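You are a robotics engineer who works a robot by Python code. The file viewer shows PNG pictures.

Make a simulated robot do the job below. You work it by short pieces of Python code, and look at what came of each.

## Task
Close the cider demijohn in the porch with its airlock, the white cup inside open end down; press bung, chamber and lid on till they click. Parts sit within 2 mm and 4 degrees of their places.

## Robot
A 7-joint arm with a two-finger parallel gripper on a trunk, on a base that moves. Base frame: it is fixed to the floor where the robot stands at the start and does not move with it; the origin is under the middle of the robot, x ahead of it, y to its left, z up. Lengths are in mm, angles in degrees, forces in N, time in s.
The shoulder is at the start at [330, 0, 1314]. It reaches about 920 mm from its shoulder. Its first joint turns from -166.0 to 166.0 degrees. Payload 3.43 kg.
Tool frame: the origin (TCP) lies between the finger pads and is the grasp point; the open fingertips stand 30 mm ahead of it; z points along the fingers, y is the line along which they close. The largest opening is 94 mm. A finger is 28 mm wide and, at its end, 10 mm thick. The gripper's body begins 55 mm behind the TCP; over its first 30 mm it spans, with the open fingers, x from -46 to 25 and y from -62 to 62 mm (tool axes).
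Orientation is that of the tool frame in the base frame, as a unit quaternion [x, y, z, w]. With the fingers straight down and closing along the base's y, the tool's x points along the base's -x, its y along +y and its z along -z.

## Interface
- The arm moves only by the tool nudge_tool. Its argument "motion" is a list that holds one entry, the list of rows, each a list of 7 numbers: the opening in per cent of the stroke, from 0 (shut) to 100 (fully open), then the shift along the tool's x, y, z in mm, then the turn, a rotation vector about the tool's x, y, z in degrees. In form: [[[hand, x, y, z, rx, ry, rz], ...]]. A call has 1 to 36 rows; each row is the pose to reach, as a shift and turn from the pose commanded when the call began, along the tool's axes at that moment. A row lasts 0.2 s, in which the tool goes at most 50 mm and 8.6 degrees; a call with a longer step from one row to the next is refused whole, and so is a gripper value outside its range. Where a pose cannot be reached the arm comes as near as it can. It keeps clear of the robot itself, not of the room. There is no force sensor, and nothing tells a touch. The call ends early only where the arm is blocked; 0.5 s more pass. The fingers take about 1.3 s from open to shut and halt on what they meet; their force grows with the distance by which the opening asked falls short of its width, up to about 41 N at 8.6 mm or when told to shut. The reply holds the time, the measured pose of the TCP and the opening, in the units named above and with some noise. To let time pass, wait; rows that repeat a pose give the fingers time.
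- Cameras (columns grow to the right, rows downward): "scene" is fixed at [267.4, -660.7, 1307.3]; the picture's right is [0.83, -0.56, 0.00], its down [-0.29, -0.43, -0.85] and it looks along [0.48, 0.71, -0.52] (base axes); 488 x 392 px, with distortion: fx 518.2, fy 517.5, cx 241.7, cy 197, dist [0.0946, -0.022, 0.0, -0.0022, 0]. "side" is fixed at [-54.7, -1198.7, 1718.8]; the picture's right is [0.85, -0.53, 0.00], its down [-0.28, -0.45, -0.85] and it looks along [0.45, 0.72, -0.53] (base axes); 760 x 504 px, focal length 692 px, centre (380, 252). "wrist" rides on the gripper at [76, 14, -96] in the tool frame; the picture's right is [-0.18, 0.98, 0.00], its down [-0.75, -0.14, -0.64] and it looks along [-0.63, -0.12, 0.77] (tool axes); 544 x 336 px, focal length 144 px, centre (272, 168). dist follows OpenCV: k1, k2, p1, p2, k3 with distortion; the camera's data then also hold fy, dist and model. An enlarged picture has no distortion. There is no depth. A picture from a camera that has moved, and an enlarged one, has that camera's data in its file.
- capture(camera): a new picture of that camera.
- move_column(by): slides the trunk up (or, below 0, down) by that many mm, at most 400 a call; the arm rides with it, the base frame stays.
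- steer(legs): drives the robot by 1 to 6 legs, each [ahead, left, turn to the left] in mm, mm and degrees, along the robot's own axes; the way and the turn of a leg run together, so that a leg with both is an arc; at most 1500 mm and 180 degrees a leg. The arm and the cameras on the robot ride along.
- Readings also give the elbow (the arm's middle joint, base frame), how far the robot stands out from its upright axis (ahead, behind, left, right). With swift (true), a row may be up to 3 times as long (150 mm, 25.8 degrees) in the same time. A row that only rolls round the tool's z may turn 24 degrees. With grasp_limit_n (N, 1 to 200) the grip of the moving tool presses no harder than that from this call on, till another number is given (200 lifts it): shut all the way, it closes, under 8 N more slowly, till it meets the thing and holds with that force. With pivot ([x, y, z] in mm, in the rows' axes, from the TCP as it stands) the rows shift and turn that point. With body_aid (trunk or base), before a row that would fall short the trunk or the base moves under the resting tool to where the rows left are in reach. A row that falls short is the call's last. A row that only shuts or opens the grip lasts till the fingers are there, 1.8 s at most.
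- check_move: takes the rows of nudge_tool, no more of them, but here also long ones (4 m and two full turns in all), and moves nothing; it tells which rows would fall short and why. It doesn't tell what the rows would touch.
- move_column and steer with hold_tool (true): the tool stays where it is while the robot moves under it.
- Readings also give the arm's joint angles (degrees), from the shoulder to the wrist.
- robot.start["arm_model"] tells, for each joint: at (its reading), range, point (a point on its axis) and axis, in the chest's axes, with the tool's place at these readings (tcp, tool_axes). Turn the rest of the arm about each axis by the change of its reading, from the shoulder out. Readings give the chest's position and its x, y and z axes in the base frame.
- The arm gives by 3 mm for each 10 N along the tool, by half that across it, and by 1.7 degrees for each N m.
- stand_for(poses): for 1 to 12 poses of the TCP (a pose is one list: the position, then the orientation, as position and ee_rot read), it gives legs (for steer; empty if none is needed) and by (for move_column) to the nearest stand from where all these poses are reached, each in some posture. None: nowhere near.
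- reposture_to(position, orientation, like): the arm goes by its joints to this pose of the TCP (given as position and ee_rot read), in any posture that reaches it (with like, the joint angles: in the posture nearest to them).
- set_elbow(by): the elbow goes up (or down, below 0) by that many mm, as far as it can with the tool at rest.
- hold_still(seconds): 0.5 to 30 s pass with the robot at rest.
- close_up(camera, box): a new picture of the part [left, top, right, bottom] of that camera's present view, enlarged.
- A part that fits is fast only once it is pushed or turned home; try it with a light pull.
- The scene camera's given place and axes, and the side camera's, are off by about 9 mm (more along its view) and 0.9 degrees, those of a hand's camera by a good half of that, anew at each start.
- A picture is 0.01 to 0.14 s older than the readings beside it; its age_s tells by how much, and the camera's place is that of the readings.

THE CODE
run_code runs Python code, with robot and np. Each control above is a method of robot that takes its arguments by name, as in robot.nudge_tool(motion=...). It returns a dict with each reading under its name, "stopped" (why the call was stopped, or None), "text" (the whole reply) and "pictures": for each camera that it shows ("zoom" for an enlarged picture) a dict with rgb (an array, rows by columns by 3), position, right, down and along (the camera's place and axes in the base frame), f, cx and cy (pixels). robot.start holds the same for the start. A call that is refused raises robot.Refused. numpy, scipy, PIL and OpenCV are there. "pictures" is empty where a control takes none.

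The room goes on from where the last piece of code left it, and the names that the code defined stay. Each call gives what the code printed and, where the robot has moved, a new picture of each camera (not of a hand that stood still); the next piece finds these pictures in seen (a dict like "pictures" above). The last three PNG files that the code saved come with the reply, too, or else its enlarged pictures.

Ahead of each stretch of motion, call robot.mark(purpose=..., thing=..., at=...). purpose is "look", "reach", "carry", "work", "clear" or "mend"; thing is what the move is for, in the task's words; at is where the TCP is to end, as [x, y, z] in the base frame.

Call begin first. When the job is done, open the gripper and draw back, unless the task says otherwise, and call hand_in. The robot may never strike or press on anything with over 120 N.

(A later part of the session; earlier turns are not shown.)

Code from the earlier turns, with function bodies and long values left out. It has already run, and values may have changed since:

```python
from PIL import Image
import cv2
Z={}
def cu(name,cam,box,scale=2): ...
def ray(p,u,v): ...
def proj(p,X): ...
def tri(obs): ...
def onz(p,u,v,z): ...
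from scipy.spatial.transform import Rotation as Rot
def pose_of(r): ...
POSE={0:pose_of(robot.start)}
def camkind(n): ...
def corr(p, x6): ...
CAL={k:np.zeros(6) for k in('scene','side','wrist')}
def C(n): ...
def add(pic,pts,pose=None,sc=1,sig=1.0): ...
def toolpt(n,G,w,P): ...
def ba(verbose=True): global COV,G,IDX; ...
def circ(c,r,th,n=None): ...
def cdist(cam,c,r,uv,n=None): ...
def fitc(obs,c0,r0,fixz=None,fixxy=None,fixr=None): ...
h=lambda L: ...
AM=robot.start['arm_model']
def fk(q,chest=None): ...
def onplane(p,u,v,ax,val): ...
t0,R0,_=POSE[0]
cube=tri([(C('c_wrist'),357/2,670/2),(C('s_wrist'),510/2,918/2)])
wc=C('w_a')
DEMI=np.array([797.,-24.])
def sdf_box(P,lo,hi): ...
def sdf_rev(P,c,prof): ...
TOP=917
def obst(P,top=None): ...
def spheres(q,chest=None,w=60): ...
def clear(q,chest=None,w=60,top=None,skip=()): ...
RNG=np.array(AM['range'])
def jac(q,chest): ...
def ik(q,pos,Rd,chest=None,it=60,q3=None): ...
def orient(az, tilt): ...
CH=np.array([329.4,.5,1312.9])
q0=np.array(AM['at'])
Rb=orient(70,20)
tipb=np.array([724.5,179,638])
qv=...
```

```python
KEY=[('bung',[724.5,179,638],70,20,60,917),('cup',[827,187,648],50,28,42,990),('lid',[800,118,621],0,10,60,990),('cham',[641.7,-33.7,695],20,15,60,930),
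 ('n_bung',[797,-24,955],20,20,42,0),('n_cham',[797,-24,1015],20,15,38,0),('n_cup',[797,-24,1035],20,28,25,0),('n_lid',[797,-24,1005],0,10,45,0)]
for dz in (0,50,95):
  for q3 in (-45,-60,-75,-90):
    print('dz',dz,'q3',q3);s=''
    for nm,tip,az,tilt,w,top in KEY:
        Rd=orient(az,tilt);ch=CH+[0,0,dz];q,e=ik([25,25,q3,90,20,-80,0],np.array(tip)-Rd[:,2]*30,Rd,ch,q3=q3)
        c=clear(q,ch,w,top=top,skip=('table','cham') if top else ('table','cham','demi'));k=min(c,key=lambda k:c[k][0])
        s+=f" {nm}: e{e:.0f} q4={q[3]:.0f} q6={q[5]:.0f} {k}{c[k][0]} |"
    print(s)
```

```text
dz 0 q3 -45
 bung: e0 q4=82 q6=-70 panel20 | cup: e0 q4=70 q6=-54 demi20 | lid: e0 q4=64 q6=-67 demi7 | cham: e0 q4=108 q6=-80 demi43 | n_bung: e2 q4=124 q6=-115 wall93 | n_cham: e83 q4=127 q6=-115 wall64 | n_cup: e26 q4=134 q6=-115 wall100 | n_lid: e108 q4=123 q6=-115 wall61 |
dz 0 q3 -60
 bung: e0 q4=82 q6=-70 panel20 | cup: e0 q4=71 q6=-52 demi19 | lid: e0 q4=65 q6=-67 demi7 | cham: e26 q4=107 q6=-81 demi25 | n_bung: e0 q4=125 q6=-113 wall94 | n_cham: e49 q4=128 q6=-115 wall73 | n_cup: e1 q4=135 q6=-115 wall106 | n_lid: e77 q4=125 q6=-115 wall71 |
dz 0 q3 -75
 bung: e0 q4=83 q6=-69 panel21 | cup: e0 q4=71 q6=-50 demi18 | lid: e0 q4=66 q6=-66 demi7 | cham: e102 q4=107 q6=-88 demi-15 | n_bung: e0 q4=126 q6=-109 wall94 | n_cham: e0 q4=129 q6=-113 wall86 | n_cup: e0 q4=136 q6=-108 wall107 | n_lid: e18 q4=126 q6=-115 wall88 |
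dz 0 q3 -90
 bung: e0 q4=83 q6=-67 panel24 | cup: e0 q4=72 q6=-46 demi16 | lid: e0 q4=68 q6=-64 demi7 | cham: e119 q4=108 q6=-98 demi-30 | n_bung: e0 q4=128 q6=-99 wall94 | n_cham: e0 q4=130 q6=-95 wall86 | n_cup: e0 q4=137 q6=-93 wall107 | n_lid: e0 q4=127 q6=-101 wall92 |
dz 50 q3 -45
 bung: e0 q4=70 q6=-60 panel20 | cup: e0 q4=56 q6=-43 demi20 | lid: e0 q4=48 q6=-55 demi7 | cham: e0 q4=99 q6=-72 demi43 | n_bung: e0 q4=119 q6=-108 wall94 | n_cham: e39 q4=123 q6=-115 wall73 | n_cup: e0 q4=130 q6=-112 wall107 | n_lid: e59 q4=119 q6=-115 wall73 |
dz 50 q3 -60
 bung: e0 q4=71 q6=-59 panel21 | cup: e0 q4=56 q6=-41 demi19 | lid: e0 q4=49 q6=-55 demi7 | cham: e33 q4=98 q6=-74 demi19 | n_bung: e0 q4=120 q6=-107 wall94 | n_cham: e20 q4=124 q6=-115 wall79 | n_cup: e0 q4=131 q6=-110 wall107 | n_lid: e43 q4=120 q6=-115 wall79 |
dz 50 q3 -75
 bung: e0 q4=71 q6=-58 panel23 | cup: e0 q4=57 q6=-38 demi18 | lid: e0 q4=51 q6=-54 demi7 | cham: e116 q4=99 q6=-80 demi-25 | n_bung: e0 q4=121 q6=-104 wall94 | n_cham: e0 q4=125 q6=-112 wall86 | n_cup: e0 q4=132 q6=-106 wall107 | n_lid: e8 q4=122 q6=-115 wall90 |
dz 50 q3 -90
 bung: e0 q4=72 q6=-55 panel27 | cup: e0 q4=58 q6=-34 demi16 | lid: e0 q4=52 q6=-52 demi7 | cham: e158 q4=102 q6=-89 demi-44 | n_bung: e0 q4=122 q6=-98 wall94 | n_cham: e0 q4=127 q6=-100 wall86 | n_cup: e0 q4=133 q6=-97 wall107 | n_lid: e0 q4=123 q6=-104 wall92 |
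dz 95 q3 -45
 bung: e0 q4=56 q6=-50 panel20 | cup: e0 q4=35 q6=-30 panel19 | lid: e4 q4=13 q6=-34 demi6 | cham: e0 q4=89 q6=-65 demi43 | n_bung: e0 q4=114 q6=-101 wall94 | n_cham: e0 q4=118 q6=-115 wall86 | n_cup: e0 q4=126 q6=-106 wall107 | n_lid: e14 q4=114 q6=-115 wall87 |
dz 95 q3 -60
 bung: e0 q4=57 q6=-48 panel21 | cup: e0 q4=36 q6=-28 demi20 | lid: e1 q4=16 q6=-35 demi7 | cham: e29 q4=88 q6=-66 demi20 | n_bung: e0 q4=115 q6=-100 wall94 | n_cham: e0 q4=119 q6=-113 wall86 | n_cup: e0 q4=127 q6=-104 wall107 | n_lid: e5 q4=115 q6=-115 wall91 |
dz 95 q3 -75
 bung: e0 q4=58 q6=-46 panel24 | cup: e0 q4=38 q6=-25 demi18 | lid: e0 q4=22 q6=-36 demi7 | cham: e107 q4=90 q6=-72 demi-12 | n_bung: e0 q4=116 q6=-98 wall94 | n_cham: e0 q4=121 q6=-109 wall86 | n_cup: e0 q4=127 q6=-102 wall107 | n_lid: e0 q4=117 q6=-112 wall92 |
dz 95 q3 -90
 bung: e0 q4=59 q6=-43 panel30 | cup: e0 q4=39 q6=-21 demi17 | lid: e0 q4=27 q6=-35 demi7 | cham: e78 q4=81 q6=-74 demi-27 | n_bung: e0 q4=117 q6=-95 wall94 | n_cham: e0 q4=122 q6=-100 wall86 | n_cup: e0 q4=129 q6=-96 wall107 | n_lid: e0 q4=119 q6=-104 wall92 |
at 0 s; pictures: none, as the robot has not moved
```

```python
res_=[]
for x in (600,630,660,690):
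  for y in (90,130):
    for z in (820,860,900,940):
      for az,tilt in ((70,20),(45,20)):
        Rd=orient(az,tilt);qv,e=ik([30,0,-45,110,10,-100,-40],np.array([x,y,z]),Rd,CH,q3=-45)
        if e>1 or qv[5]<-112: continue
        worst={}
        for s in np.linspace(0,1,26):
            for k,v in clear(q0+(qv-q0)*s,CH,94).items():
                if k not in worst or v[0]<worst[k][0]: worst[k]=v
        res_.append((min(v[0] for v in worst.values()),(x,y,z),az,qv.round(),worst))
res_.sort(key=lambda r:-r[0])
for r in res_[:22]: print(r)
```

```text
(64, (600, 90, 900), 45, array([  31.,  -22.,  -45.,  140.,   -4., -107.,  -37.]), {'panel': (100, 'wrist'), 'wall': (64, 'wrist'), 'demi': (72, 'fing'), 'table': (252, 'fing'), 'cham': (152, 'fing')})
(57, (600, 90, 860), 45, array([ 36., -27., -45., 134.,  -5., -99., -44.]), {'panel': (95, 'wrist'), 'wall': (64, 'wrist'), 'demi': (57, 'fing'), 'table': (210, 'fing'), 'cham': (111, 'fing')})
(55, (600, 130, 900), 45, array([  21.,  -20.,  -45.,  138.,   -6., -105.,  -27.]), {'panel': (70, 'body'), 'wall': (64, 'wrist'), 'demi': (55, 'fing'), 'table': (255, 'fing'), 'cham': (158, 'fing')})
(54, (630, 90, 900), 45, array([  30.,  -16.,  -45.,  137.,   -1., -108.,  -33.]), {'panel': (89, 'wrist'), 'wall': (64, 'wrist'), 'demi': (54, 'fing'), 'table': (259, 'fing'), 'cham': (159, 'fing')})
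(52, (600, 90, 820), 45, array([ 42., -30., -45., 128.,  -6., -92., -50.]), {'panel': (92, 'wrist'), 'wall': (64, 'wrist'), 'demi': (52, 'fing'), 'table': (169, 'fing'), 'cham': (73, 'fing')})
(41, (600, 90, 860), 70, array([  38.,  -21.,  -45.,  133.,    3., -109.,  -65.]), {'panel': (103, 'wrist'), 'wall': (64, 'wrist'), 'demi': (41, 'fing'), 'table': (217, 'fing'), 'cham': (120, 'fing')})
(37, (600, 130, 860), 45, array([ 25., -24., -45., 133.,  -7., -97., -32.]), {'panel': (70, 'body'), 'wall': (64, 'wrist'), 'demi': (37, 'fing'), 'table': (213, 'fing'), 'cham': (116, 'fing')})
(36, (600, 90, 820), 70, array([  42.,  -24.,  -45.,  127.,    2., -102.,  -71.]), {'panel': (101, 'wrist'), 'wall': (64, 'wrist'), 'demi': (36, 'fing'), 'table': (178, 'fing'), 'cham': (83, 'fing')})
(32, (630, 90, 860), 45, array([  34.,  -20.,  -45.,  131.,   -2., -101.,  -38.]), {'panel': (85, 'wrist'), 'wall': (64, 'wrist'), 'demi': (32, 'fing'), 'table': (218, 'fing'), 'cham': (118, 'fing')})
(31, (630, 130, 900), 45, array([  21.,  -14.,  -45.,  135.,   -2., -106.,  -24.]), {'panel': (59, 'body'), 'wall': (64, 'wrist'), 'demi': (31, 'fing'), 'table': (261, 'fing'), 'cham': (166, 'fing')})
(29, (660, 90, 900), 45, array([  29.,  -10.,  -45.,  133.,    3., -108.,  -29.]), {'panel': (81, 'wrist'), 'wall': (64, 'wrist'), 'demi': (29, 'fing'), 'table': (264, 'fing'), 'cham': (167, 'fing')})
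(25, (600, 130, 820), 45, array([ 30., -27., -45., 127.,  -7., -90., -37.]), {'panel': (70, 'body'), 'wall': (64, 'wrist'), 'demi': (25, 'fing'), 'table': (173, 'fing'), 'cham': (76, 'fing')})
(22, (600, 130, 860), 70, array([  28.,  -20.,  -45.,  132.,    3., -106.,  -55.]), {'panel': (76, 'wrist'), 'wall': (64, 'wrist'), 'demi': (22, 'fing'), 'table': (218, 'fing'), 'cham': (120, 'fing')})
(18, (630, 90, 820), 45, array([ 38., -23., -45., 125.,  -3., -93., -43.]), {'panel': (83, 'wrist'), 'wall': (64, 'wrist'), 'demi': (18, 'fing'), 'table': (178, 'fing'), 'cham': (79, 'fing')})
(17, (630, 90, 860), 70, array([  36.,  -15.,  -45.,  130.,    7., -109.,  -60.]), {'panel': (97, 'wrist'), 'wall': (64, 'wrist'), 'demi': (17, 'fing'), 'table': (223, 'fing'), 'cham': (125, 'fing')})
(16, (630, 130, 860), 45, array([ 24., -18., -45., 129.,  -3., -99., -29.]), {'panel': (59, 'body'), 'wall': (64, 'wrist'), 'demi': (16, 'fing'), 'table': (220, 'fing'), 'cham': (126, 'fing')})
(11, (600, 130, 820), 70, array([ 32., -23., -45., 126.,   2., -99., -61.]), {'panel': (70, 'wrist'), 'wall': (64, 'wrist'), 'demi': (11, 'fing'), 'table': (179, 'fing'), 'cham': (80, 'fing')})
(9, (660, 90, 860), 45, array([  32.,  -14.,  -45.,  128.,    1., -101.,  -34.]), {'panel': (79, 'wrist'), 'wall': (64, 'wrist'), 'demi': (9, 'fing'), 'table': (224, 'fing'), 'cham': (126, 'fing')})
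(5, (630, 130, 860), 70, array([  27.,  -14.,  -45.,  129.,    7., -107.,  -51.]), {'panel': (64, 'wrist'), 'wall': (64, 'wrist'), 'demi': (5, 'fing'), 'table': (224, 'fing'), 'cham': (128, 'fing')})
(3, (630, 90, 820), 70, array([  39.,  -18.,  -45.,  124.,    6., -103.,  -64.]), {'panel': (97, 'wrist'), 'wall': (64, 'wrist'), 'demi': (3, 'fing'), 'table': (184, 'fing'), 'cham': (85, 'fing')})
(3, (660, 130, 900), 45, array([  21.,   -9.,  -45.,  131.,    1., -107.,  -21.]), {'panel': (52, 'wrist'), 'wall': (64, 'wrist'), 'demi': (3, 'fing'), 'table': (266, 'fing'), 'cham': (176, 'fing')})
(0, (660, 90, 860), 70, array([  34.,   -9.,  -45.,  126.,   11., -109.,  -55.]), {'panel': (96, 'wrist'), 'wall': (64, 'wrist'), 'demi': (0, 'fing'), 'table': (228, 'fing'), 'cham': (130, 'fing')})
at 0 s; pictures: none, as the robot has not moved
```

```python
via=np.array([610,85,905.]);Rv=orient(45,20)
qv,e=ik([30,0,-45,110,10,-100,-40],via,Rv,CH,q3=-45);print(qv,e)
robot.mark(purpose='reach',thing='bung',at=via.tolist())
r=robot.reposture_to(position=via.tolist(),orientation=Rot.from_matrix(Rv).as_quat().tolist(),like=qv.tolist())
print(r['text']);LAST=r
```

```text
[  31.39  -19.68  -45.    139.68   -2.56 -108.8   -36.31] 0.010939019922278503
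time_s: 4.1
position: [608.6, 85.5, 905.1]
ee_rot: [-0.378, 0.909, 0.067, 0.161]
width: 94.1
joint angles: [29.4, -19.5, -43.5, 139.9, -2.1, -108.7, -35.6]
elbow: [257.7, 70.0, 954.1]
trunk travel left (down, up): [-509.0, 101.0]
robot x, y, heading: [1.3, 0.4, -0.0]
stands out: [666.0, 450.0, 290.0, 290.0]
chest position: [330.7, 0.1, 1313.0]
chest axes: [[1.0, 0.0, -0.0001], [0.0, 1.0, -0.0001], [0.0001, 0.0001, 1.0]]
at 4 s; pictures: scene, wrist, side
```

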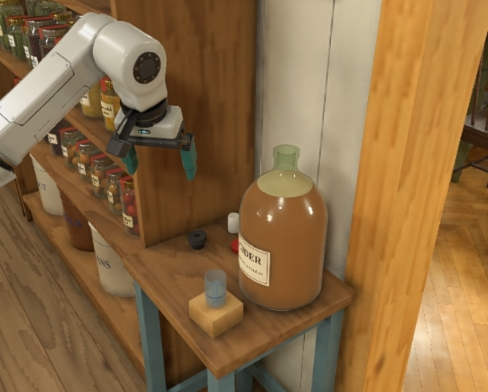

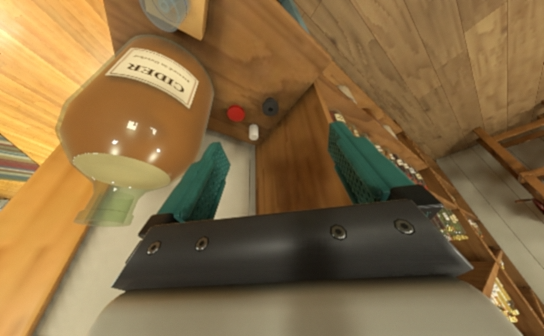

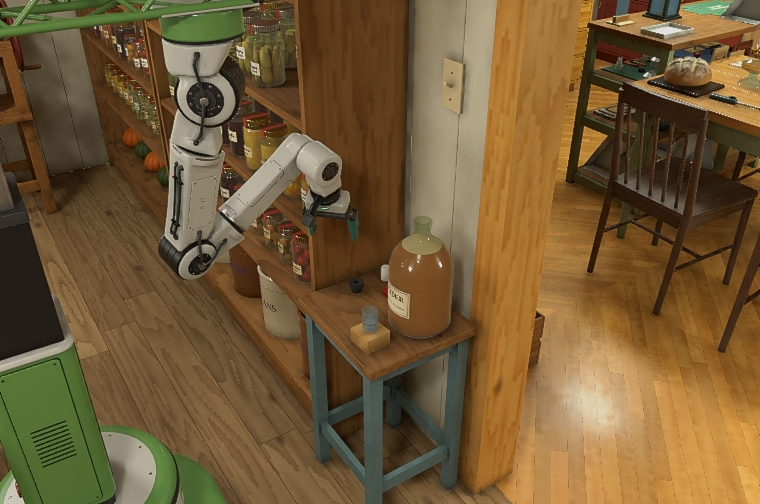

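```python
def pose_cam(pic,r):
    return pose_of(r)
print({k:v for k,v in seen['wrist'].items() if k!='rgb'})
cu('w1_parts','wrist',[205,80,305,142],2)
cu('w1_lab','wrist',[95,0,235,115],2)
cu('w1_neck','wrist',[55,140,195,235],2)
```

```text
{'position': array([526.3,  22. , 967.7]), 'right': array([-0.57,  0.82,  0.06]), 'down': array([0.44, 0.24, 0.86]), 'along': array([ 0.69,  0.52, -0.5 ]), 'f': 144.2, 'cx': 272.0, 'cy': 168.0, 'age_s': 0.038}
w1_parts (336, 544, 3) 781.2 364.1 476.9
w1_lab (336, 544, 3) 421.2 584.6 490.9
w1_neck (336, 544, 3) 509.8 791.9 99.0
at 4 s; pictures: w1_parts.png, w1_lab.png, w1_neck.png
```

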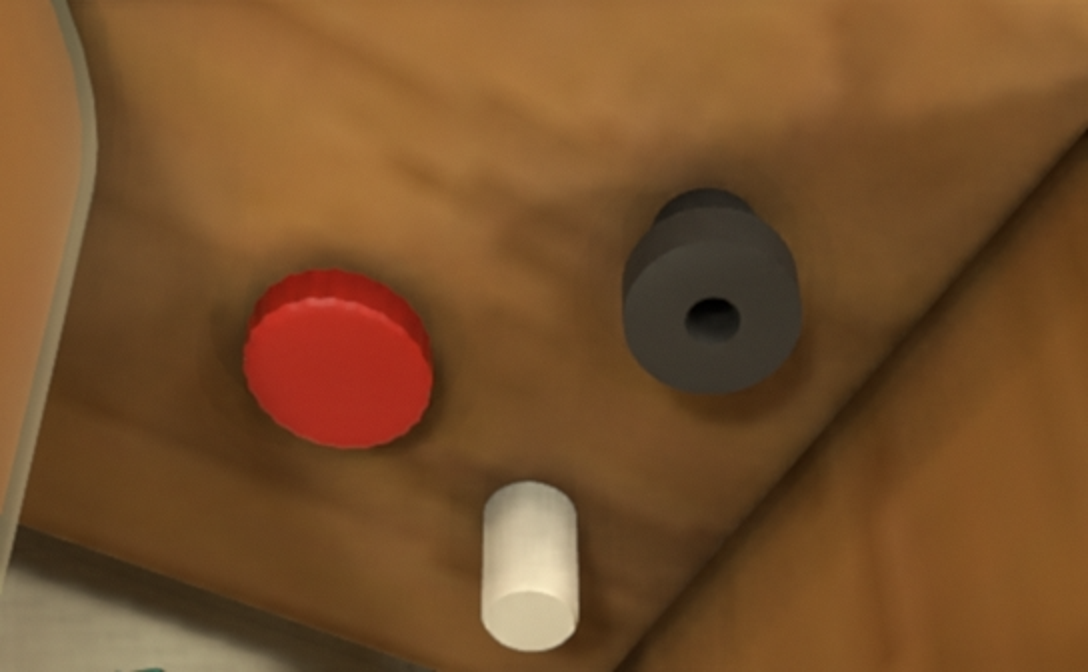

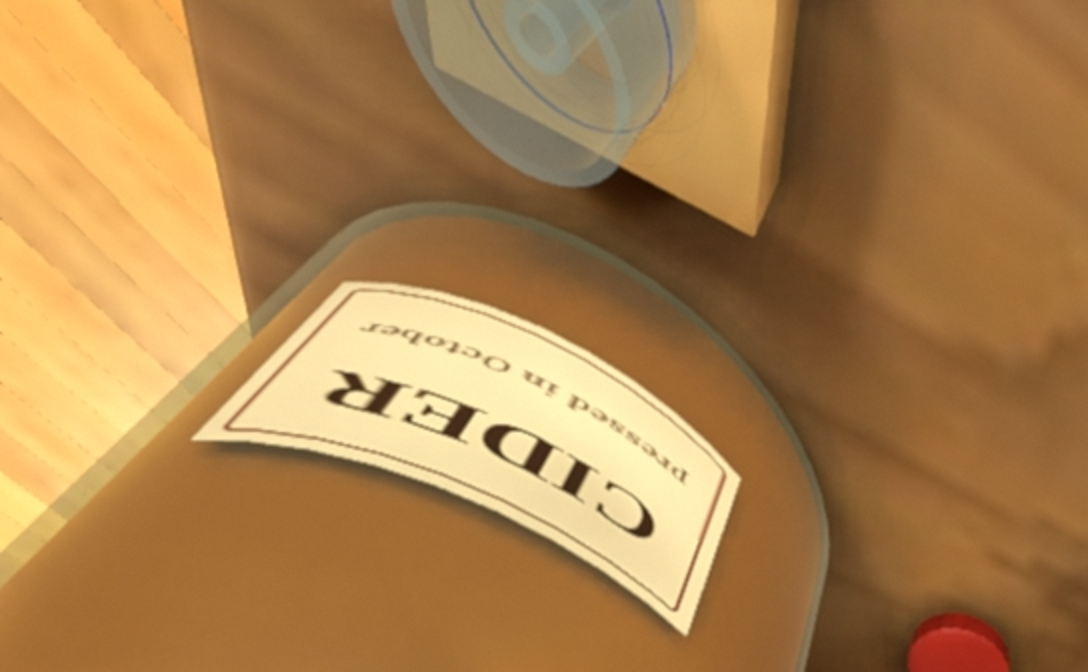

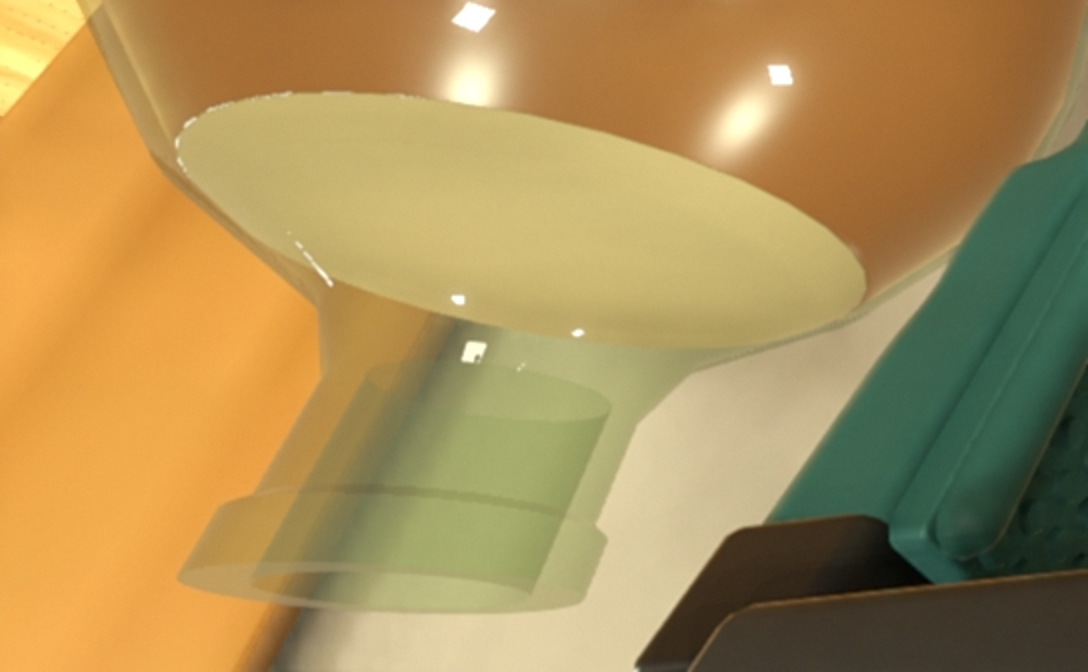

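```python
cu('c1_grip','scene',[105,100,205,185],2)
cu('s1_grip','side',[280,178,380,244],2)
cu('w1_full','wrist',[0,0,544,336],3)
```

```text
c1_grip (392, 488, 3) 2393.2 641.4 446.6
s1_grip (504, 760, 3) 5262.0 760.0 563.6
w1_full (336, 544, 3) 144.2 272.0 168.0
at 4 s; pictures: c1_grip.png, s1_grip.png, w1_full.png
```

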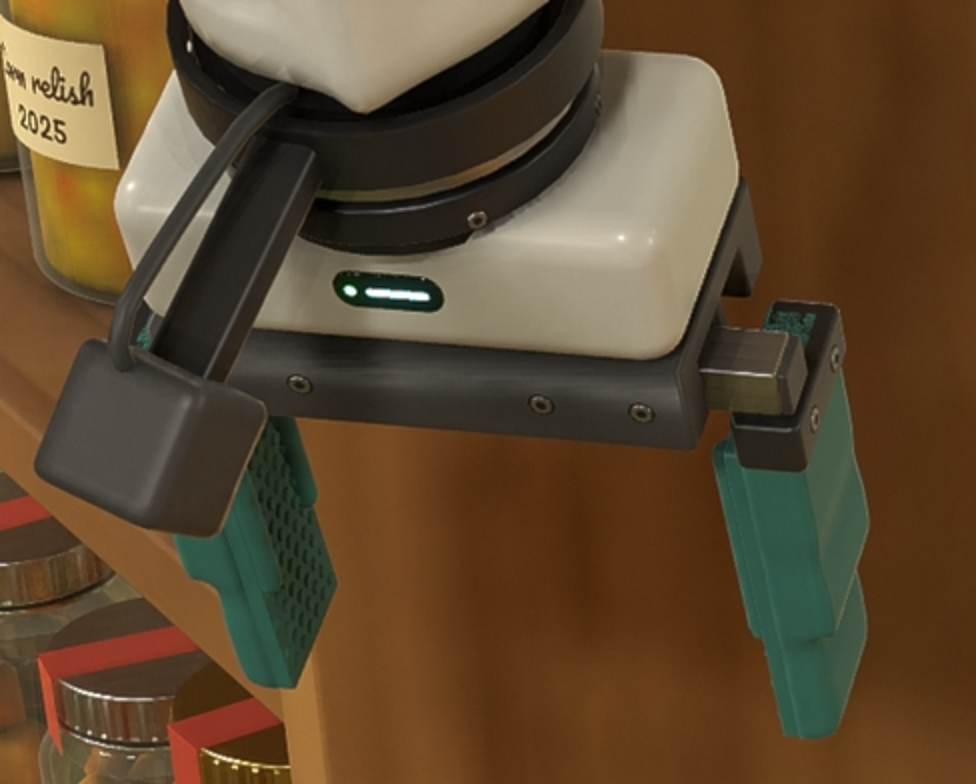

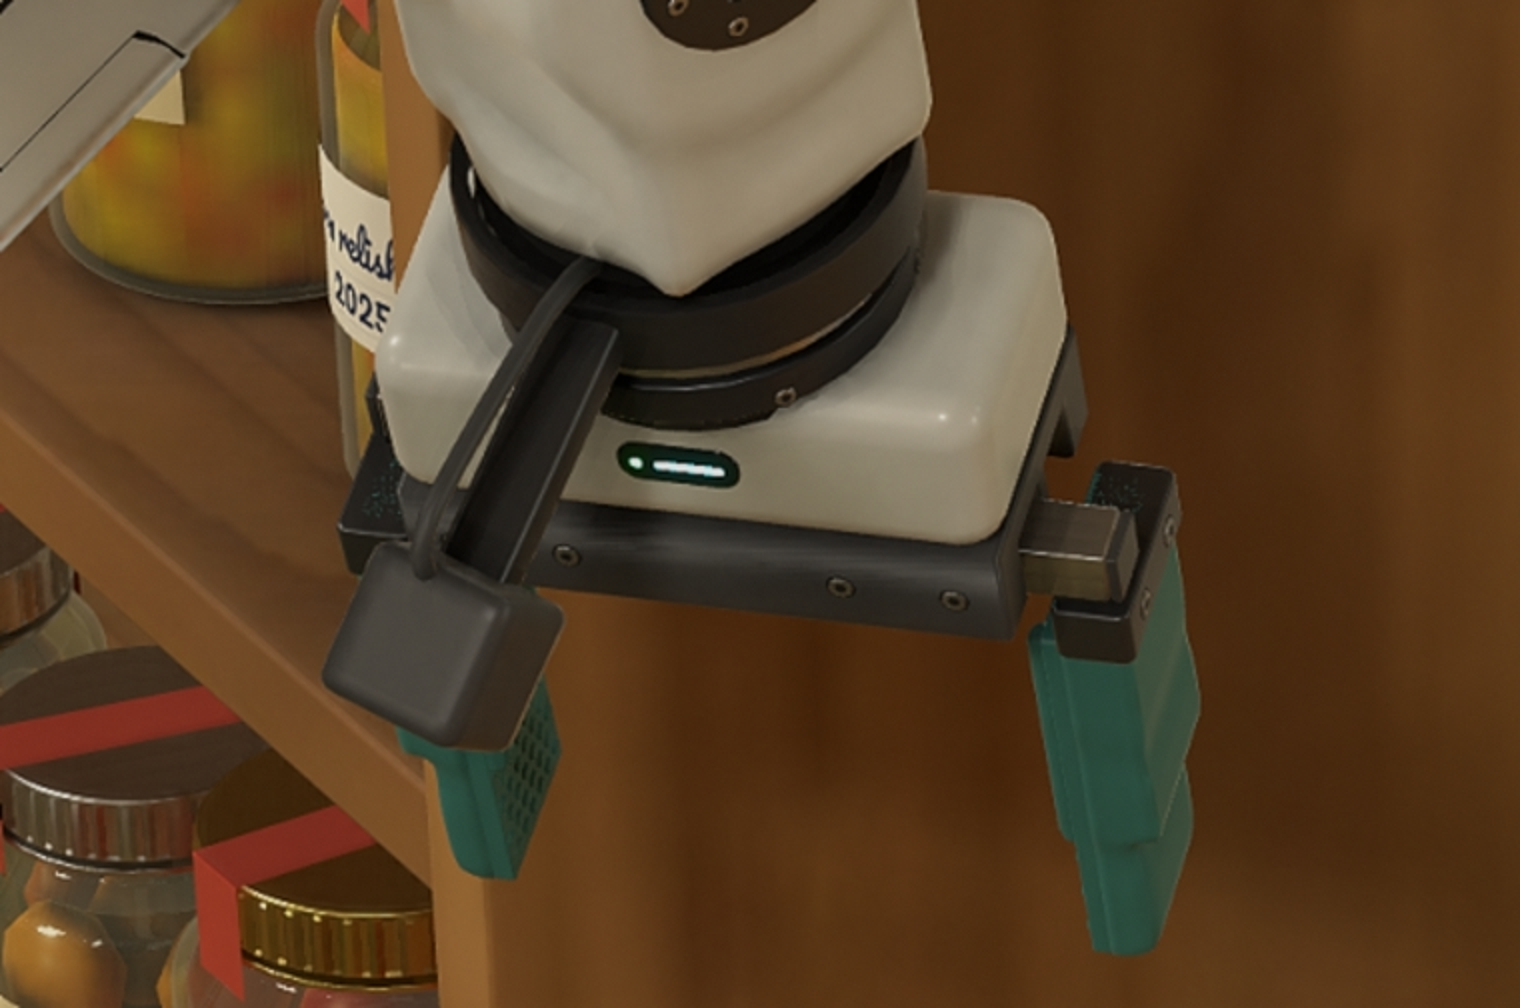

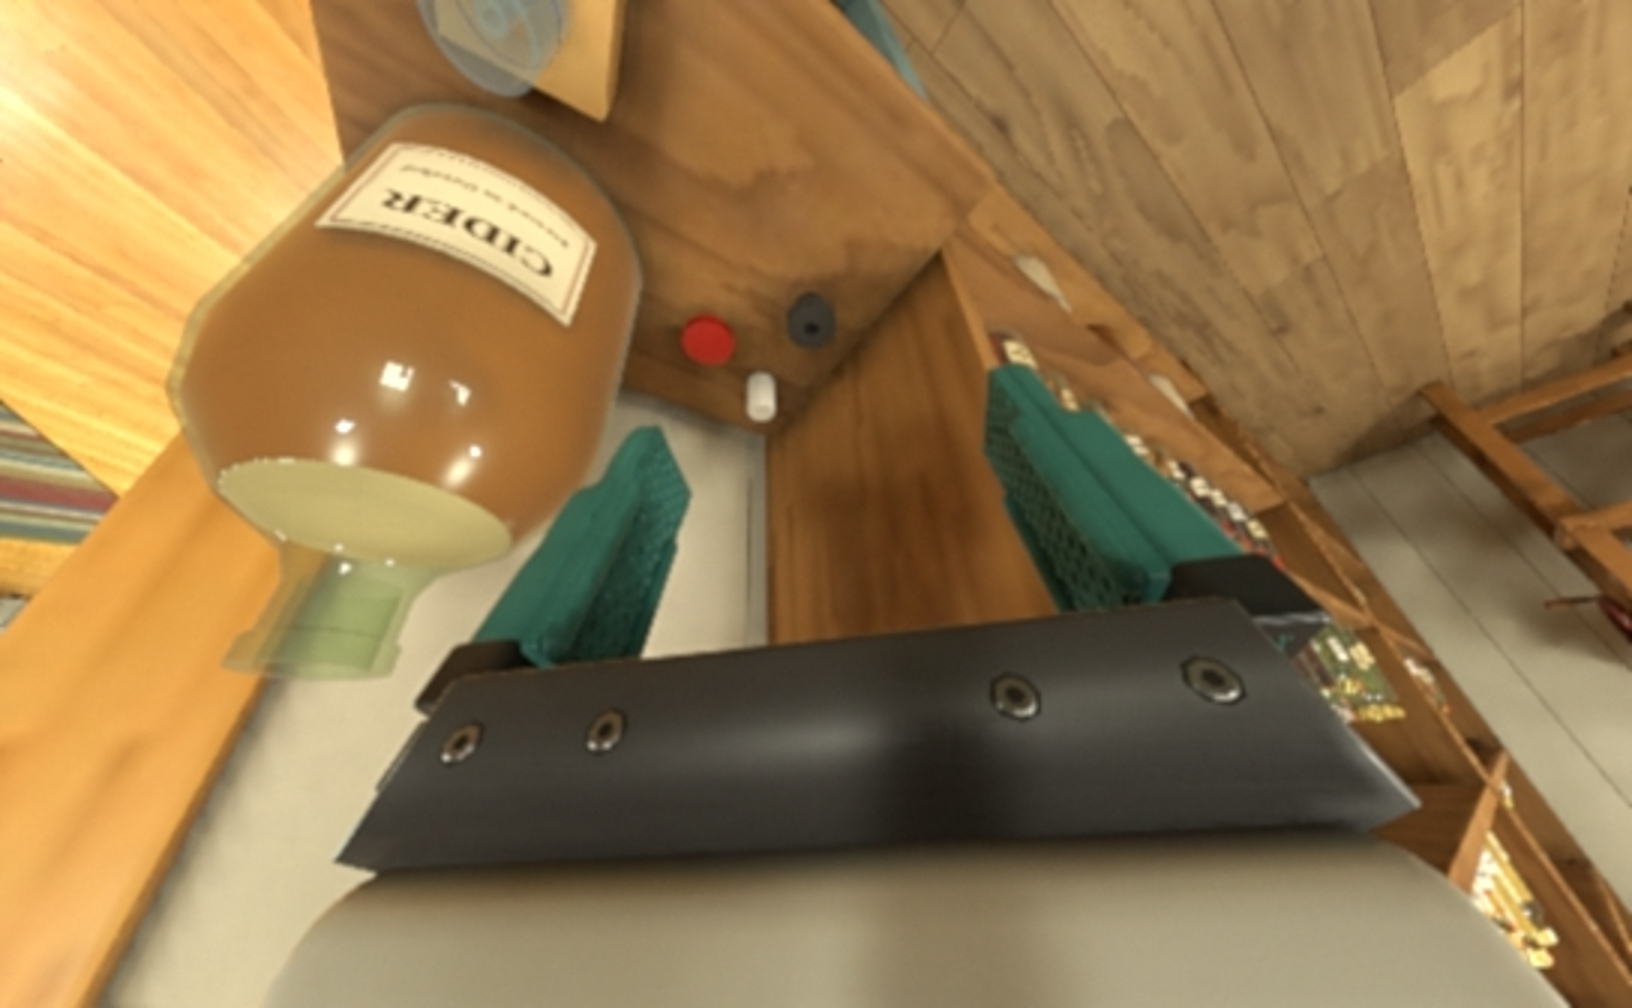

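```python
POSE[1]=pose_of(LAST)
def camB(p):
    B=np.stack([p['right'],p['down'],p['along']],1).astype(float);U,_,Vt=np.linalg.svd(B);return U@Vt
np.set_printoptions(precision=4,suppress=True)
for k,n in ((0,'w_a'),(1,'w1_lab')):
    t,R,w=POSE[k];print(R.T@(Z[n]['position']-t),(R.T@camB(Z[n])).T.ravel())
print(LAST['ee_rot'],LAST['position'])
add('c1_grip',{'S2':(299,383),'S3':(540,404),'S4':(641,412),'T_led':(350,290)},1,2,0.8)
add('s1_grip',{'S2':(566,554),'S3':(840,587),'S4':(954,600),'T_led':(636,463)},1,2,1)
add('c1_grip',{'F++':(295,686),'F-+':(337,582),'F+-':(783,735)},1,2,2)
add('s1_grip',{'F++':(517,879),'F-+':(562,750),'F+-':(1093,950)},1,2,2.5)
add('w1_lab',{'labb':(342,281),'labt':(191,439),'blkFt':(753,237),'blkRt':(435,68)},None,2)
add('w1_parts',{'bung':(712.5,319.5),'cupt':(529,620)},None,2)
add('c_cup',{'cupt':(385,156)},None,2);add('s_lid',{'cupt':(360,100)},sig=1.5)
add('c_bung',{'bung':(488.5,321)},None,2,1.5);add('s_lid',{'bung':(31,266)},sig=1.5)
ba()
```

```text
[ 75.9  14.7 -96.3] [-0.1829  0.9831 -0.0016 -0.7534 -0.1412 -0.6422 -0.6316 -0.1163  0.7665]
[ 75.2855  13.5872 -94.1901] [-0.187   0.9824 -0.     -0.7517 -0.1431 -0.6438 -0.6325 -0.1204  0.7652]
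[-0.378, 0.909, 0.067, 0.161] [608.6, 85.5, 905.1]
scene [ 0.44 -5.28 15.97  0.52  0.34 -0.02] [1.52 1.15 0.98 0.08 0.11 0.07]
side [ 1.09  4.09 -7.87  0.48 -0.09 -0.27] [2.55 2.09 1.87 0.07 0.09 0.08]
wrist [-3.49 -1.82 13.53 -0.06  0.12 -0.07] [0.15 0.47 0.6  0.13 0.09 0.04]
G [ 24.72  39.63  21.68 -64.38  13.59  29.84   0.99]
T_led [ 26.31   6.3  -89.51] [0.57 0.35 0.75]
blkFt [671.68   4.33 657.95] [0.72 0.78 0.91]
blkLt [601.59  -4.7  657.87] [0.76 0.98 0.93]
blkNb [610.39 -73.06 618.33] [0.73 0.8  0.98]
blkNt [610.39 -73.05 657.84] [0.71 0.79 0.92]
blkRb [679.63 -64.92 618.35] [0.75 0.74 0.96]
blkRt [679.68 -64.99 657.85] [0.71 0.71 0.88]
bung [723.59 177.86 649.66] [0.9  1.16 1.03]
cupt [823.66 184.17 661.37] [1.35 1.46 1.26]
labb [727.04 -76.98 683.95] [0.63 0.69 0.85]
labt [727.   -76.91 758.99] [0.59 0.65 0.79]
rms 0.48091031865104245
at 4 s; pictures: none, as the robot has not moved
```

```python
for i in range(3):
    r=robot.hold_still(seconds=0.5);p=robot.capture(camera='wrist')['pictures']['wrist']
    t,R,w=pose_of(r);print(r['position'],r['ee_rot'],r['chest position'],r['joint angles'],r['robot x, y, heading'],'\n   ',p['position'],p['along'],p['right'],R.T@(p['position']-t),(R.T@camB(p)).T.ravel())
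print(Z['w1_lab']['position'],Z['w1_lab']['along'],Z['w1_lab']['right'])
```

```text
[608.9, 85.4, 904.8] [-0.378, 0.909, 0.067, 0.16] [330.7, 0.1, 1313.0] [29.4, -19.5, -43.5, 139.9, -2.1, -108.7, -35.6] [1.3, 0.4, -0.0] 
    [526.6  21.9 967.5] [ 0.69  0.52 -0.5 ] [-0.57  0.82  0.06] [ 75.42  13.65 -94.14] [-0.19  0.98  0.   -0.75 -0.14 -0.65 -0.63 -0.12  0.76]
[608.9, 85.3, 904.8] [-0.378, 0.909, 0.067, 0.16] [330.7, 0.1, 1313.0] [29.4, -19.5, -43.5, 139.9, -2.1, -108.7, -35.6] [1.3, 0.4, -0.0] 
    [526.7  21.8 967.5] [ 0.69  0.52 -0.5 ] [-0.57  0.82  0.06] [ 75.36  13.58 -94.11] [-0.19  0.98  0.   -0.75 -0.14 -0.65 -0.63 -0.12  0.76]
[608.9, 85.3, 904.8] [-0.378, 0.909, 0.067, 0.16] [330.7, 0.1, 1313.0] [29.4, -19.5, -43.5, 139.9, -2.1, -108.7, -35.6] [1.3, 0.4, -0.0] 
    [526.6  21.8 967.5] [ 0.69  0.52 -0.5 ] [-0.57  0.82  0.06] [ 75.42  13.65 -94.14] [-0.19  0.98  0.   -0.75 -0.14 -0.65 -0.63 -0.12  0.76]
[526.3  22.  967.7] [ 0.69  0.52 -0.5 ] [-0.57  0.82  0.06]
at 6 s; pictures: scene, wrist, side
```

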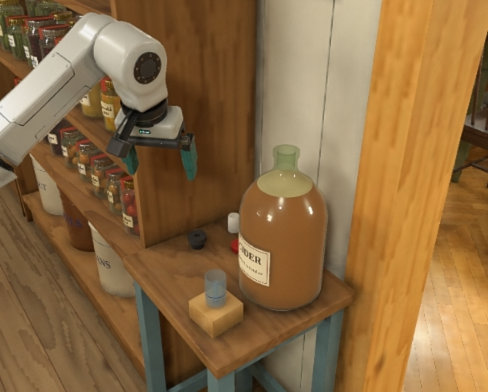

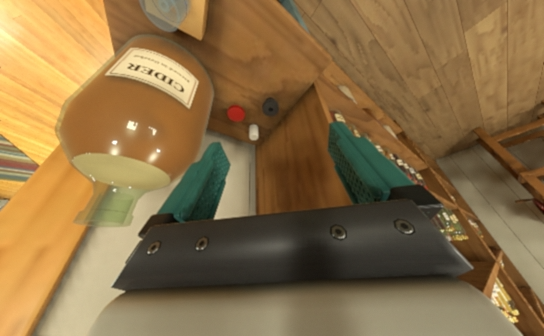

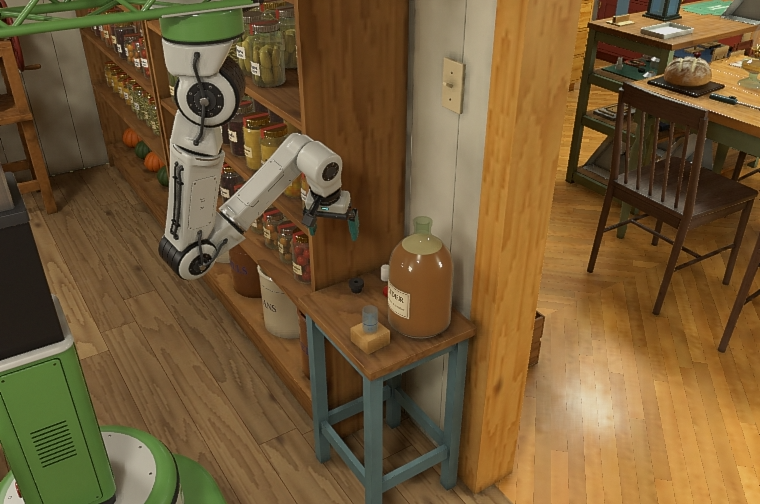

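```python
LAST=r
pc=np.array([75.7,14.2,-95.6]);al=np.array([-0.632,-0.118,0.766]);al/=np.linalg.norm(al);rt=np.array([-0.118,0.632,0]);rt/=np.linalg.norm(rt)
Bc=np.stack([rt,np.cross(al,rt),al],1)
def pose_from_cam(p,w):
    R=camB(p)@Bc.T;return (p['position']-R@pc,R,w)
READ=dict(POSE)
import copy
Zs={n:dict(Z[n]) for n in Z}
print('A: tool from camera data')
POSE[0]=pose_from_cam(Z['w_a'],94.1);POSE[1]=pose_from_cam(Z['w1_lab'],94.1);ba()
print('B: camera from reading')
POSE.update(READ)
for n in Z:
    if n[0]=='w':
        t,R,w=READ[1 if n[1]=='1' else 0];B=R@Bc;Z[n]=dict(Z[n],position=t+R@pc,right=B[:,0],down=B[:,1],along=B[:,2])
ba()
Z.update(Zs)
```

```text
A: tool from camera data
scene [ 2.85 -7.27 20.11  0.36  0.22 -0.04] [1.52 1.13 0.99 0.08 0.11 0.08]
side [ 3.94 -0.12 -0.44  0.31 -0.18 -0.26] [2.56 2.06 1.89 0.07 0.09 0.08]
wrist [-2.67 -1.57 14.08  0.05 -0.01 -0.08] [0.15 0.47 0.61 0.13 0.09 0.04]
G [ 24.19  39.37  21.57 -63.52  13.38  30.18   0.68]
T_led [ 25.53   6.49 -88.34] [0.57 0.35 0.75]
blkFt [671.78   4.15 657.67] [0.72 0.77 0.91]
blkLt [602.26  -5.05 657.68] [0.76 0.98 0.93]
blkNb [611.11 -73.12 618.34] [0.72 0.8  0.98]
blkNt [611.13 -73.1  657.68] [0.71 0.79 0.91]
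blkRb [679.8  -65.16 618.38] [0.74 0.74 0.96]
blkRt [679.84 -65.2  657.66] [0.7  0.7  0.88]
bung [724.03 178.07 648.13] [0.9  1.15 1.02]
cupt [823.73 184.18 659.83] [1.34 1.46 1.26]
labb [727.18 -77.12 683.71] [0.64 0.69 0.86]
labt [727.2  -77.01 758.61] [0.59 0.65 0.79]
rms 0.470259301672697
B: camera from reading
scene [ 1.76 -6.47 16.41  0.44  0.24  0.04] [1.51 1.13 0.98 0.08 0.11 0.07]
side [ 3.31  1.89 -7.02  0.4  -0.18 -0.2 ] [2.55 2.05 1.88 0.07 0.09 0.08]
wrist [-3.08 -1.51 12.8   0.01  0.25 -0.11] [0.15 0.47 0.6  0.13 0.09 0.04]
G [ 24.65  39.61  21.67 -64.44  13.59  29.8    1.  ]
T_led [ 26.2    6.26 -89.56] [0.58 0.35 0.75]
blkFt [670.96   4.12 657.93] [0.71 0.77 0.91]
blkLt [600.99  -4.6  657.93] [0.75 0.98 0.93]
blkNb [609.78 -72.93 618.39] [0.72 0.8  0.98]
blkNt [609.81 -72.93 657.91] [0.71 0.79 0.92]
blkRb [678.95 -65.06 618.42] [0.74 0.74 0.97]
blkRt [679.   -65.19 657.91] [0.7  0.71 0.88]
bung [723.25 179.29 648.4 ] [0.9  1.15 1.02]
cupt [824.73 187.37 658.56] [1.36 1.49 1.27]
labb [726.56 -77.01 683.96] [0.63 0.69 0.86]
labt [726.58 -76.95 759.12] [0.58 0.65 0.79]
rms 0.44273980001911
at 6 s; pictures: none, as the robot has not moved
```

```python
from scipy.spatial.transform import Slerp
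from scipy.interpolate import CubicSpline,PchipInterpolator
zt=618.3
CMD=[via.copy(),Rv.copy(),100.]
def tcp_for(axis_pt,R,xt=0.,zt_=30.):
    # TCP such that tool point (xt,0,zt_) lies at axis_pt
    return np.asarray(axis_pt,float)-R@np.array([xt,0,zt_])
def path(wps,v=40,hand=None,n=None,hspan=(0,1)):
    # smooth path from the commanded pose through (pos,R) waypoints; v = top mm per row
    P=np.array([CMD[0]]+[w[0] for w in wps],float);Rs=Rot.from_matrix([CMD[1]]+[w[1] for w in wps])
    ang=np.degrees((Rs[:-1].inv()*Rs[1:]).magnitude())
    seg=np.maximum(np.linalg.norm(np.diff(P,axis=0),axis=1),ang*v/7.)+1e-6
    s=np.r_[0,np.cumsum(seg)];f=PchipInterpolator(s,P) if len(P)>2 else (lambda u:P[0]+np.outer(u/s[-1],P[1]-P[0]))
    sl=Slerp(s,Rs);N=n or max(2,int(np.ceil(s[-1]/v))+2)
    while True:
        k=np.arange(N)+.5;w=np.minimum(1,np.minimum(k/2.,(N-k)/2.5));u=np.cumsum(w)/w.sum();uu=np.clip(u*s[-1],0,s[-1])
        pp=f(uu);rr=sl(uu)
        dp=np.linalg.norm(np.diff(np.vstack([P[0],pp]),axis=0),axis=1).max()
        al=Rot.concatenate([Rs[0],rr]);da=np.degrees((al[:-1].inv()*al[1:]).magnitude()).max()
        if dp<=min(49,v*1.2) and da<=8.3: break
        N+=1
    h1=CMD[2] if hand is None else hand
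    hh=CMD[2]+(h1-CMD[2])*np.clip((u-hspan[0])/(hspan[1]-hspan[0]),0,1)
    return [(pp[i],rr[i].as_matrix(),float(hh[i])) for i in range(N)]
def rows_of(pl):
    return [[[float(np.clip(h_,0,100))]+(CMD[1].T@(p-CMD[0])).round(3).tolist()+np.degrees(Rot.from_matrix(CMD[1].T@R).as_rotvec()).round(3).tolist() for p,R,h_ in pl]]
def sim(pl,top=None,skip=(),show=False):
    q=np.array(LAST['joint angles']);ch=np.array(LAST['chest position']);worst={}
    for i,(p,R,h_) in enumerate(pl):
        q,e=ik(q,p,R,ch);c=clear(q,ch,h_*.94,top=top,skip=skip)
        for k,v in c.items():
            if k not in worst or v[0]<worst[k][0]: worst[k]=v+(i,)
        if show or e>1: print(i,p.round(),q.round(),round(e,1))
    print(len(pl),'rows; end q',q.round(),worst);print(robot.check_move(motion=rows_of(pl))['text'])
def run(pl,**kw):
    global LAST
    r=robot.nudge_tool(motion=rows_of(pl),**kw);LAST=r
    CMD[0],CMD[1],CMD[2]=np.array(pl[-1][0],float),pl[-1][1].copy(),pl[-1][2]
    t,R,w=pose_of(r)
    print('stopped',r['stopped'],'| pos',t,'err',(t-CMD[0]).round(1),'rot err',np.degrees(Rot.from_matrix(R@CMD[1].T).as_rotvec()).round(2),'w',w,'q',r['joint angles'],'chest',r['chest position'])
    ex=[l for l in r['text'].split('\n') if l.split(':')[0] not in robot.start]
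    if ex: print(ex)
    return r
Rb=orient(70,20)
gb=tcp_for([723.6,178.5,640],Rb,4)
pre=gb-Rb[:,2]*45
pl=path([(np.array([685,135,780.]),orient(65,20)),(pre,Rb)],hand=66)
sim(pl,show=True);print(gb,pre)
```

```text
0 [615.  88. 897.] [  29.  -19.  -43.  138.   -2. -108.  -36.] 0.0
1 [631.  99. 874.] [  29.  -17.  -43.  133.    1. -104.  -39.] 0.0
2 [651. 112. 841.] [  29.  -14.  -44.  125.    3. -100.  -41.] 0.0
3 [670. 125. 808.] [ 28. -11. -44. 117.   6. -95. -44.] 0.0
4 [688. 137. 775.] [ 27.  -7. -46. 109.   9. -90. -47.] 0.0
5 [704. 149. 740.] [ 26.  -4. -47. 100.  12. -84. -47.] 0.0
6 [713. 156. 719.] [ 26.  -1. -48.  95.  14. -80. -47.] 0.0
7 [716. 158. 712.] [ 25.  -0. -49.  93.  14. -79. -47.] 0.0
8 rows; end q [ 25.  -0. -49.  93.  14. -79. -47.] {'panel': (31, 'wrist', 7), 'wall': (148, 'body', 7), 'demi': (39, 'body', 7), 'table': (82, 'fing', 7), 'cham': (58, 'cam', 7)}
every row is in reach
[721.38 172.39 669.56] [716.11 157.93 711.85]
at 6 s; pictures: scene, wrist, side
```

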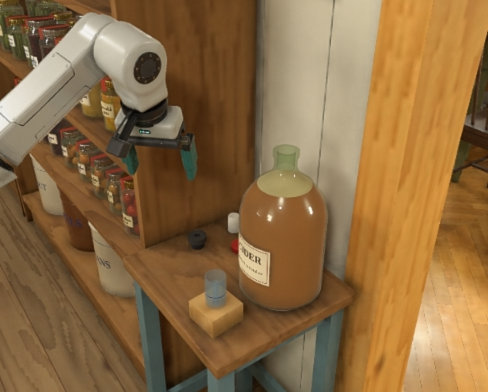

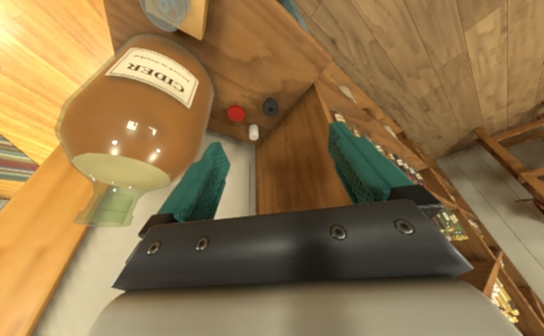

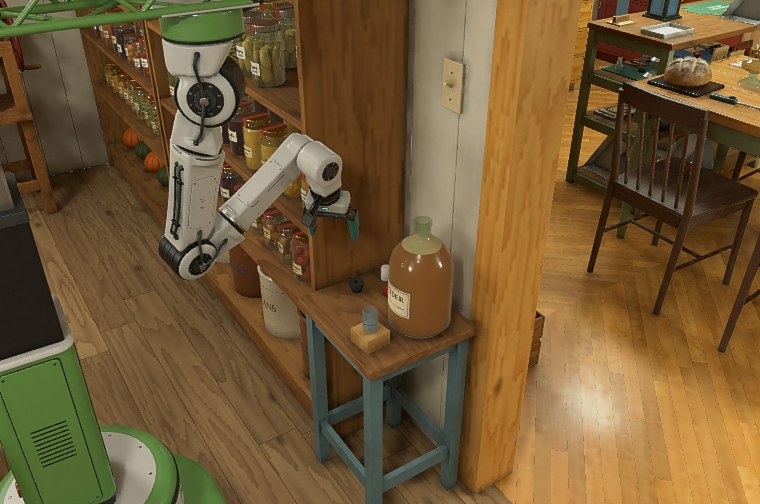

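```python
def overlay(name,out,pts=(),lines=(),circles=(),sc=2):
    cam=C(name);im=cv2.resize(Z[name]['rgb'],None,fx=sc,fy=sc,interpolation=cv2.INTER_CUBIC)
    F=lambda X:np.round((proj(cam,np.atleast_2d(X))*sc-.5)*16).astype(np.int32)
    for X in pts: cv2.circle(im,tuple(int(a) for a in F(X)[0]),32,(0,255,0),-1,cv2.LINE_AA,4)
    for L in lines: cv2.polylines(im,[F(np.array(L,float))],False,(255,255,0),1,cv2.LINE_AA,4)
    for c in circles:
        for p in F(circ(c[0],c[1],np.linspace(0,2*np.pi,40,endpoint=False),c[2] if len(c)>2 else None)): cv2.circle(im,tuple(int(a) for a in p),20,(0,255,0),-1,cv2.LINE_AA,4)
    Image.fromarray(im).save(out+'.png')
cu('c1_arm','scene',[0,0,250,200],1)
t,R,p,a,_=fk(LAST['joint angles'],LAST['chest position']);print(t)
overlay('c1_arm','c1_arm',circles=[(p[5]+a[5]*s,rr,a[5]) for s,rr in((-119,30),(-75,41),(41,41))],lines=[[[622,241,620],[622,241,1300]]])
overlay('w1_full','w1_ov',lines=[[[622,241,618],[622,241,1000]],[[622,241,618],[925,244,618],[925,244,1000]]],sc=3)
```

```text
c1_arm (392, 488, 3) 1026.3 469.8 385.7
[610.25  85.09 905.13]
at 6 s; pictures: c1_arm.png, w1_ov.png
```

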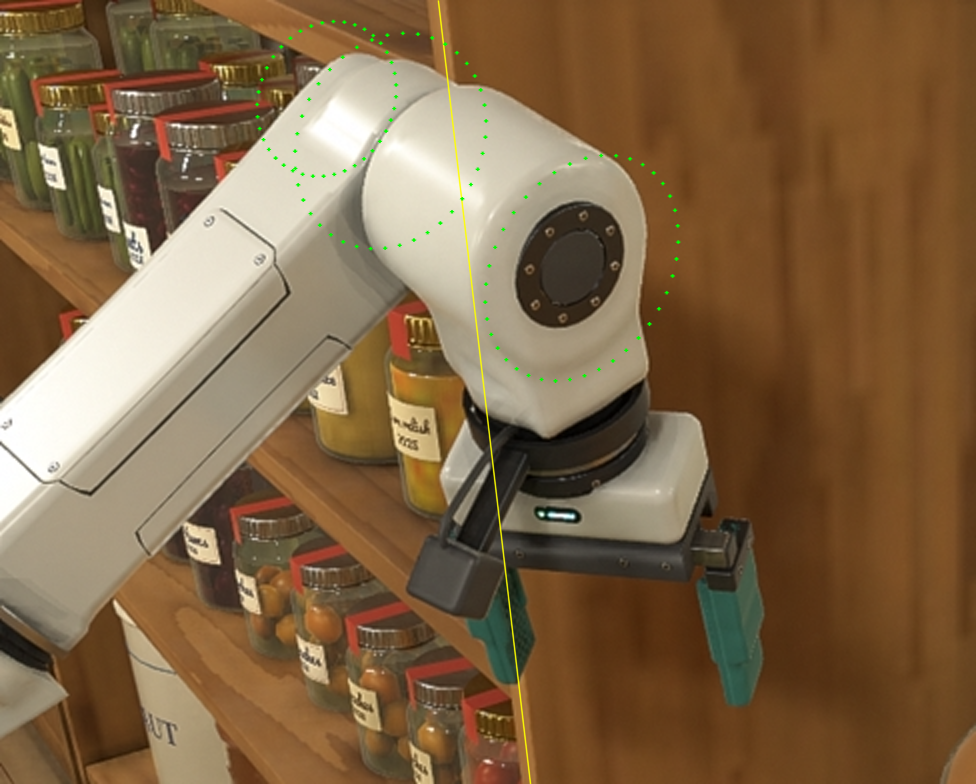

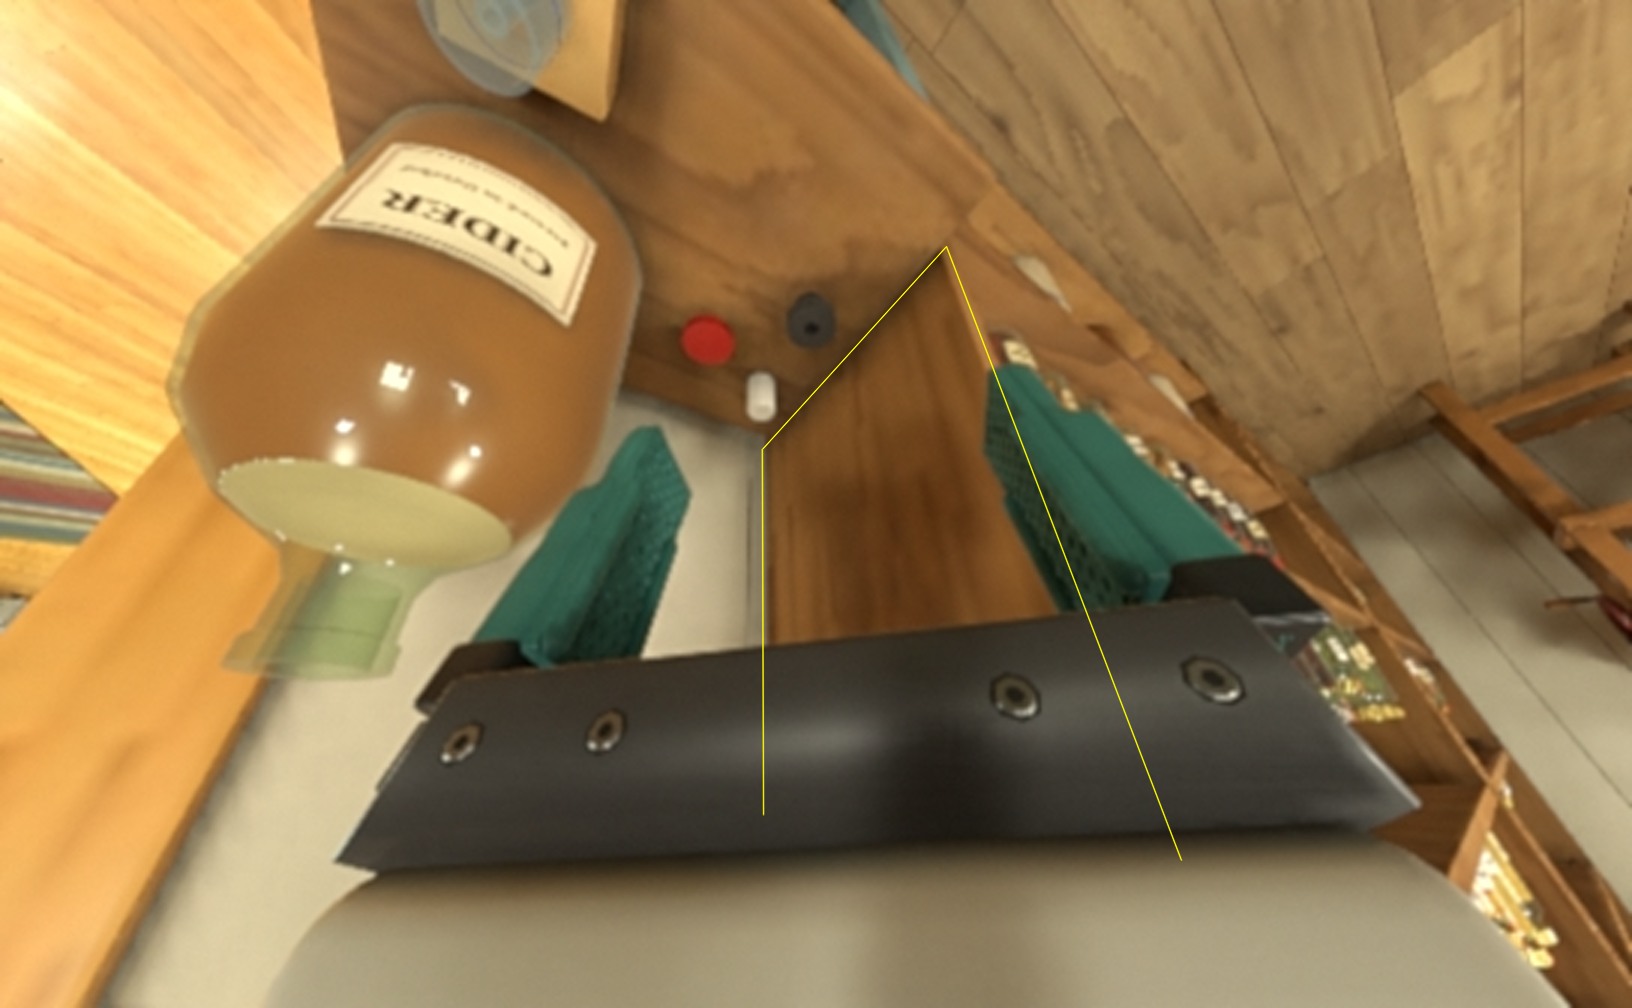

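```python
_ob=obst
def obst(P,top=None):
    o=_ob(P,top);o['panel']=sdf_box(P,[622,236,0],[1000,2000,2200]);return o
robot.mark(purpose='reach',thing='bung',at=gb.round().tolist())
r=run(pl);POSE[2]=pose_of(r)
print(clear(r['joint angles'],r['chest position'],62))
def box_at(cam,X,w):
    p=robot.capture(camera=cam)['pictures'][cam];u,v=proj(corr(p,CAL[cam]),np.array(X,float));H,W=p['rgb'].shape[:2];hh=w*H/W
    l=float(np.clip(u-w/2,0,W-w));t=float(np.clip(v-hh/2,0,H-hh));return [round(l),round(t),round(l+w),round(t+hh)]
def look(name,X,w,sc=2): return cu(name,camkind(name),box_at(camkind(name),X,w),sc)
look('w2_bung',[724,178,645],150);look('c2_grip',[712,150,715],130);look('w2_parts',[812,152,635],150)
```

```text
stopped None | pos [715.4 158.1 712. ] err [-0.7  0.2  0.2] rot err [-0.08 -0.01 -0.01] w 66.5 q [22.7, -0.2, -46.6, 93.0, 14.3, -79.1, -47.0] chest [330.8, 0.1, 1313.0]
["joints allow a turn about the tool's z of: [220.0, -120.0]"]
{'panel': (26, 'wrist'), 'wall': (148, 'body'), 'demi': (40, 'body'), 'table': (83, 'fing'), 'cham': (59, 'cam')}
w2_bung (336, 544, 3) 522.8 264.7 320.3
c2_grip (392, 488, 3) 1933.2 405.9 119.3
w2_parts (336, 544, 3) 522.8 522.2 284.1
at 8 s; pictures: scene, wrist, side, w2_bung.png, c2_grip.png, w2_parts.png
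```

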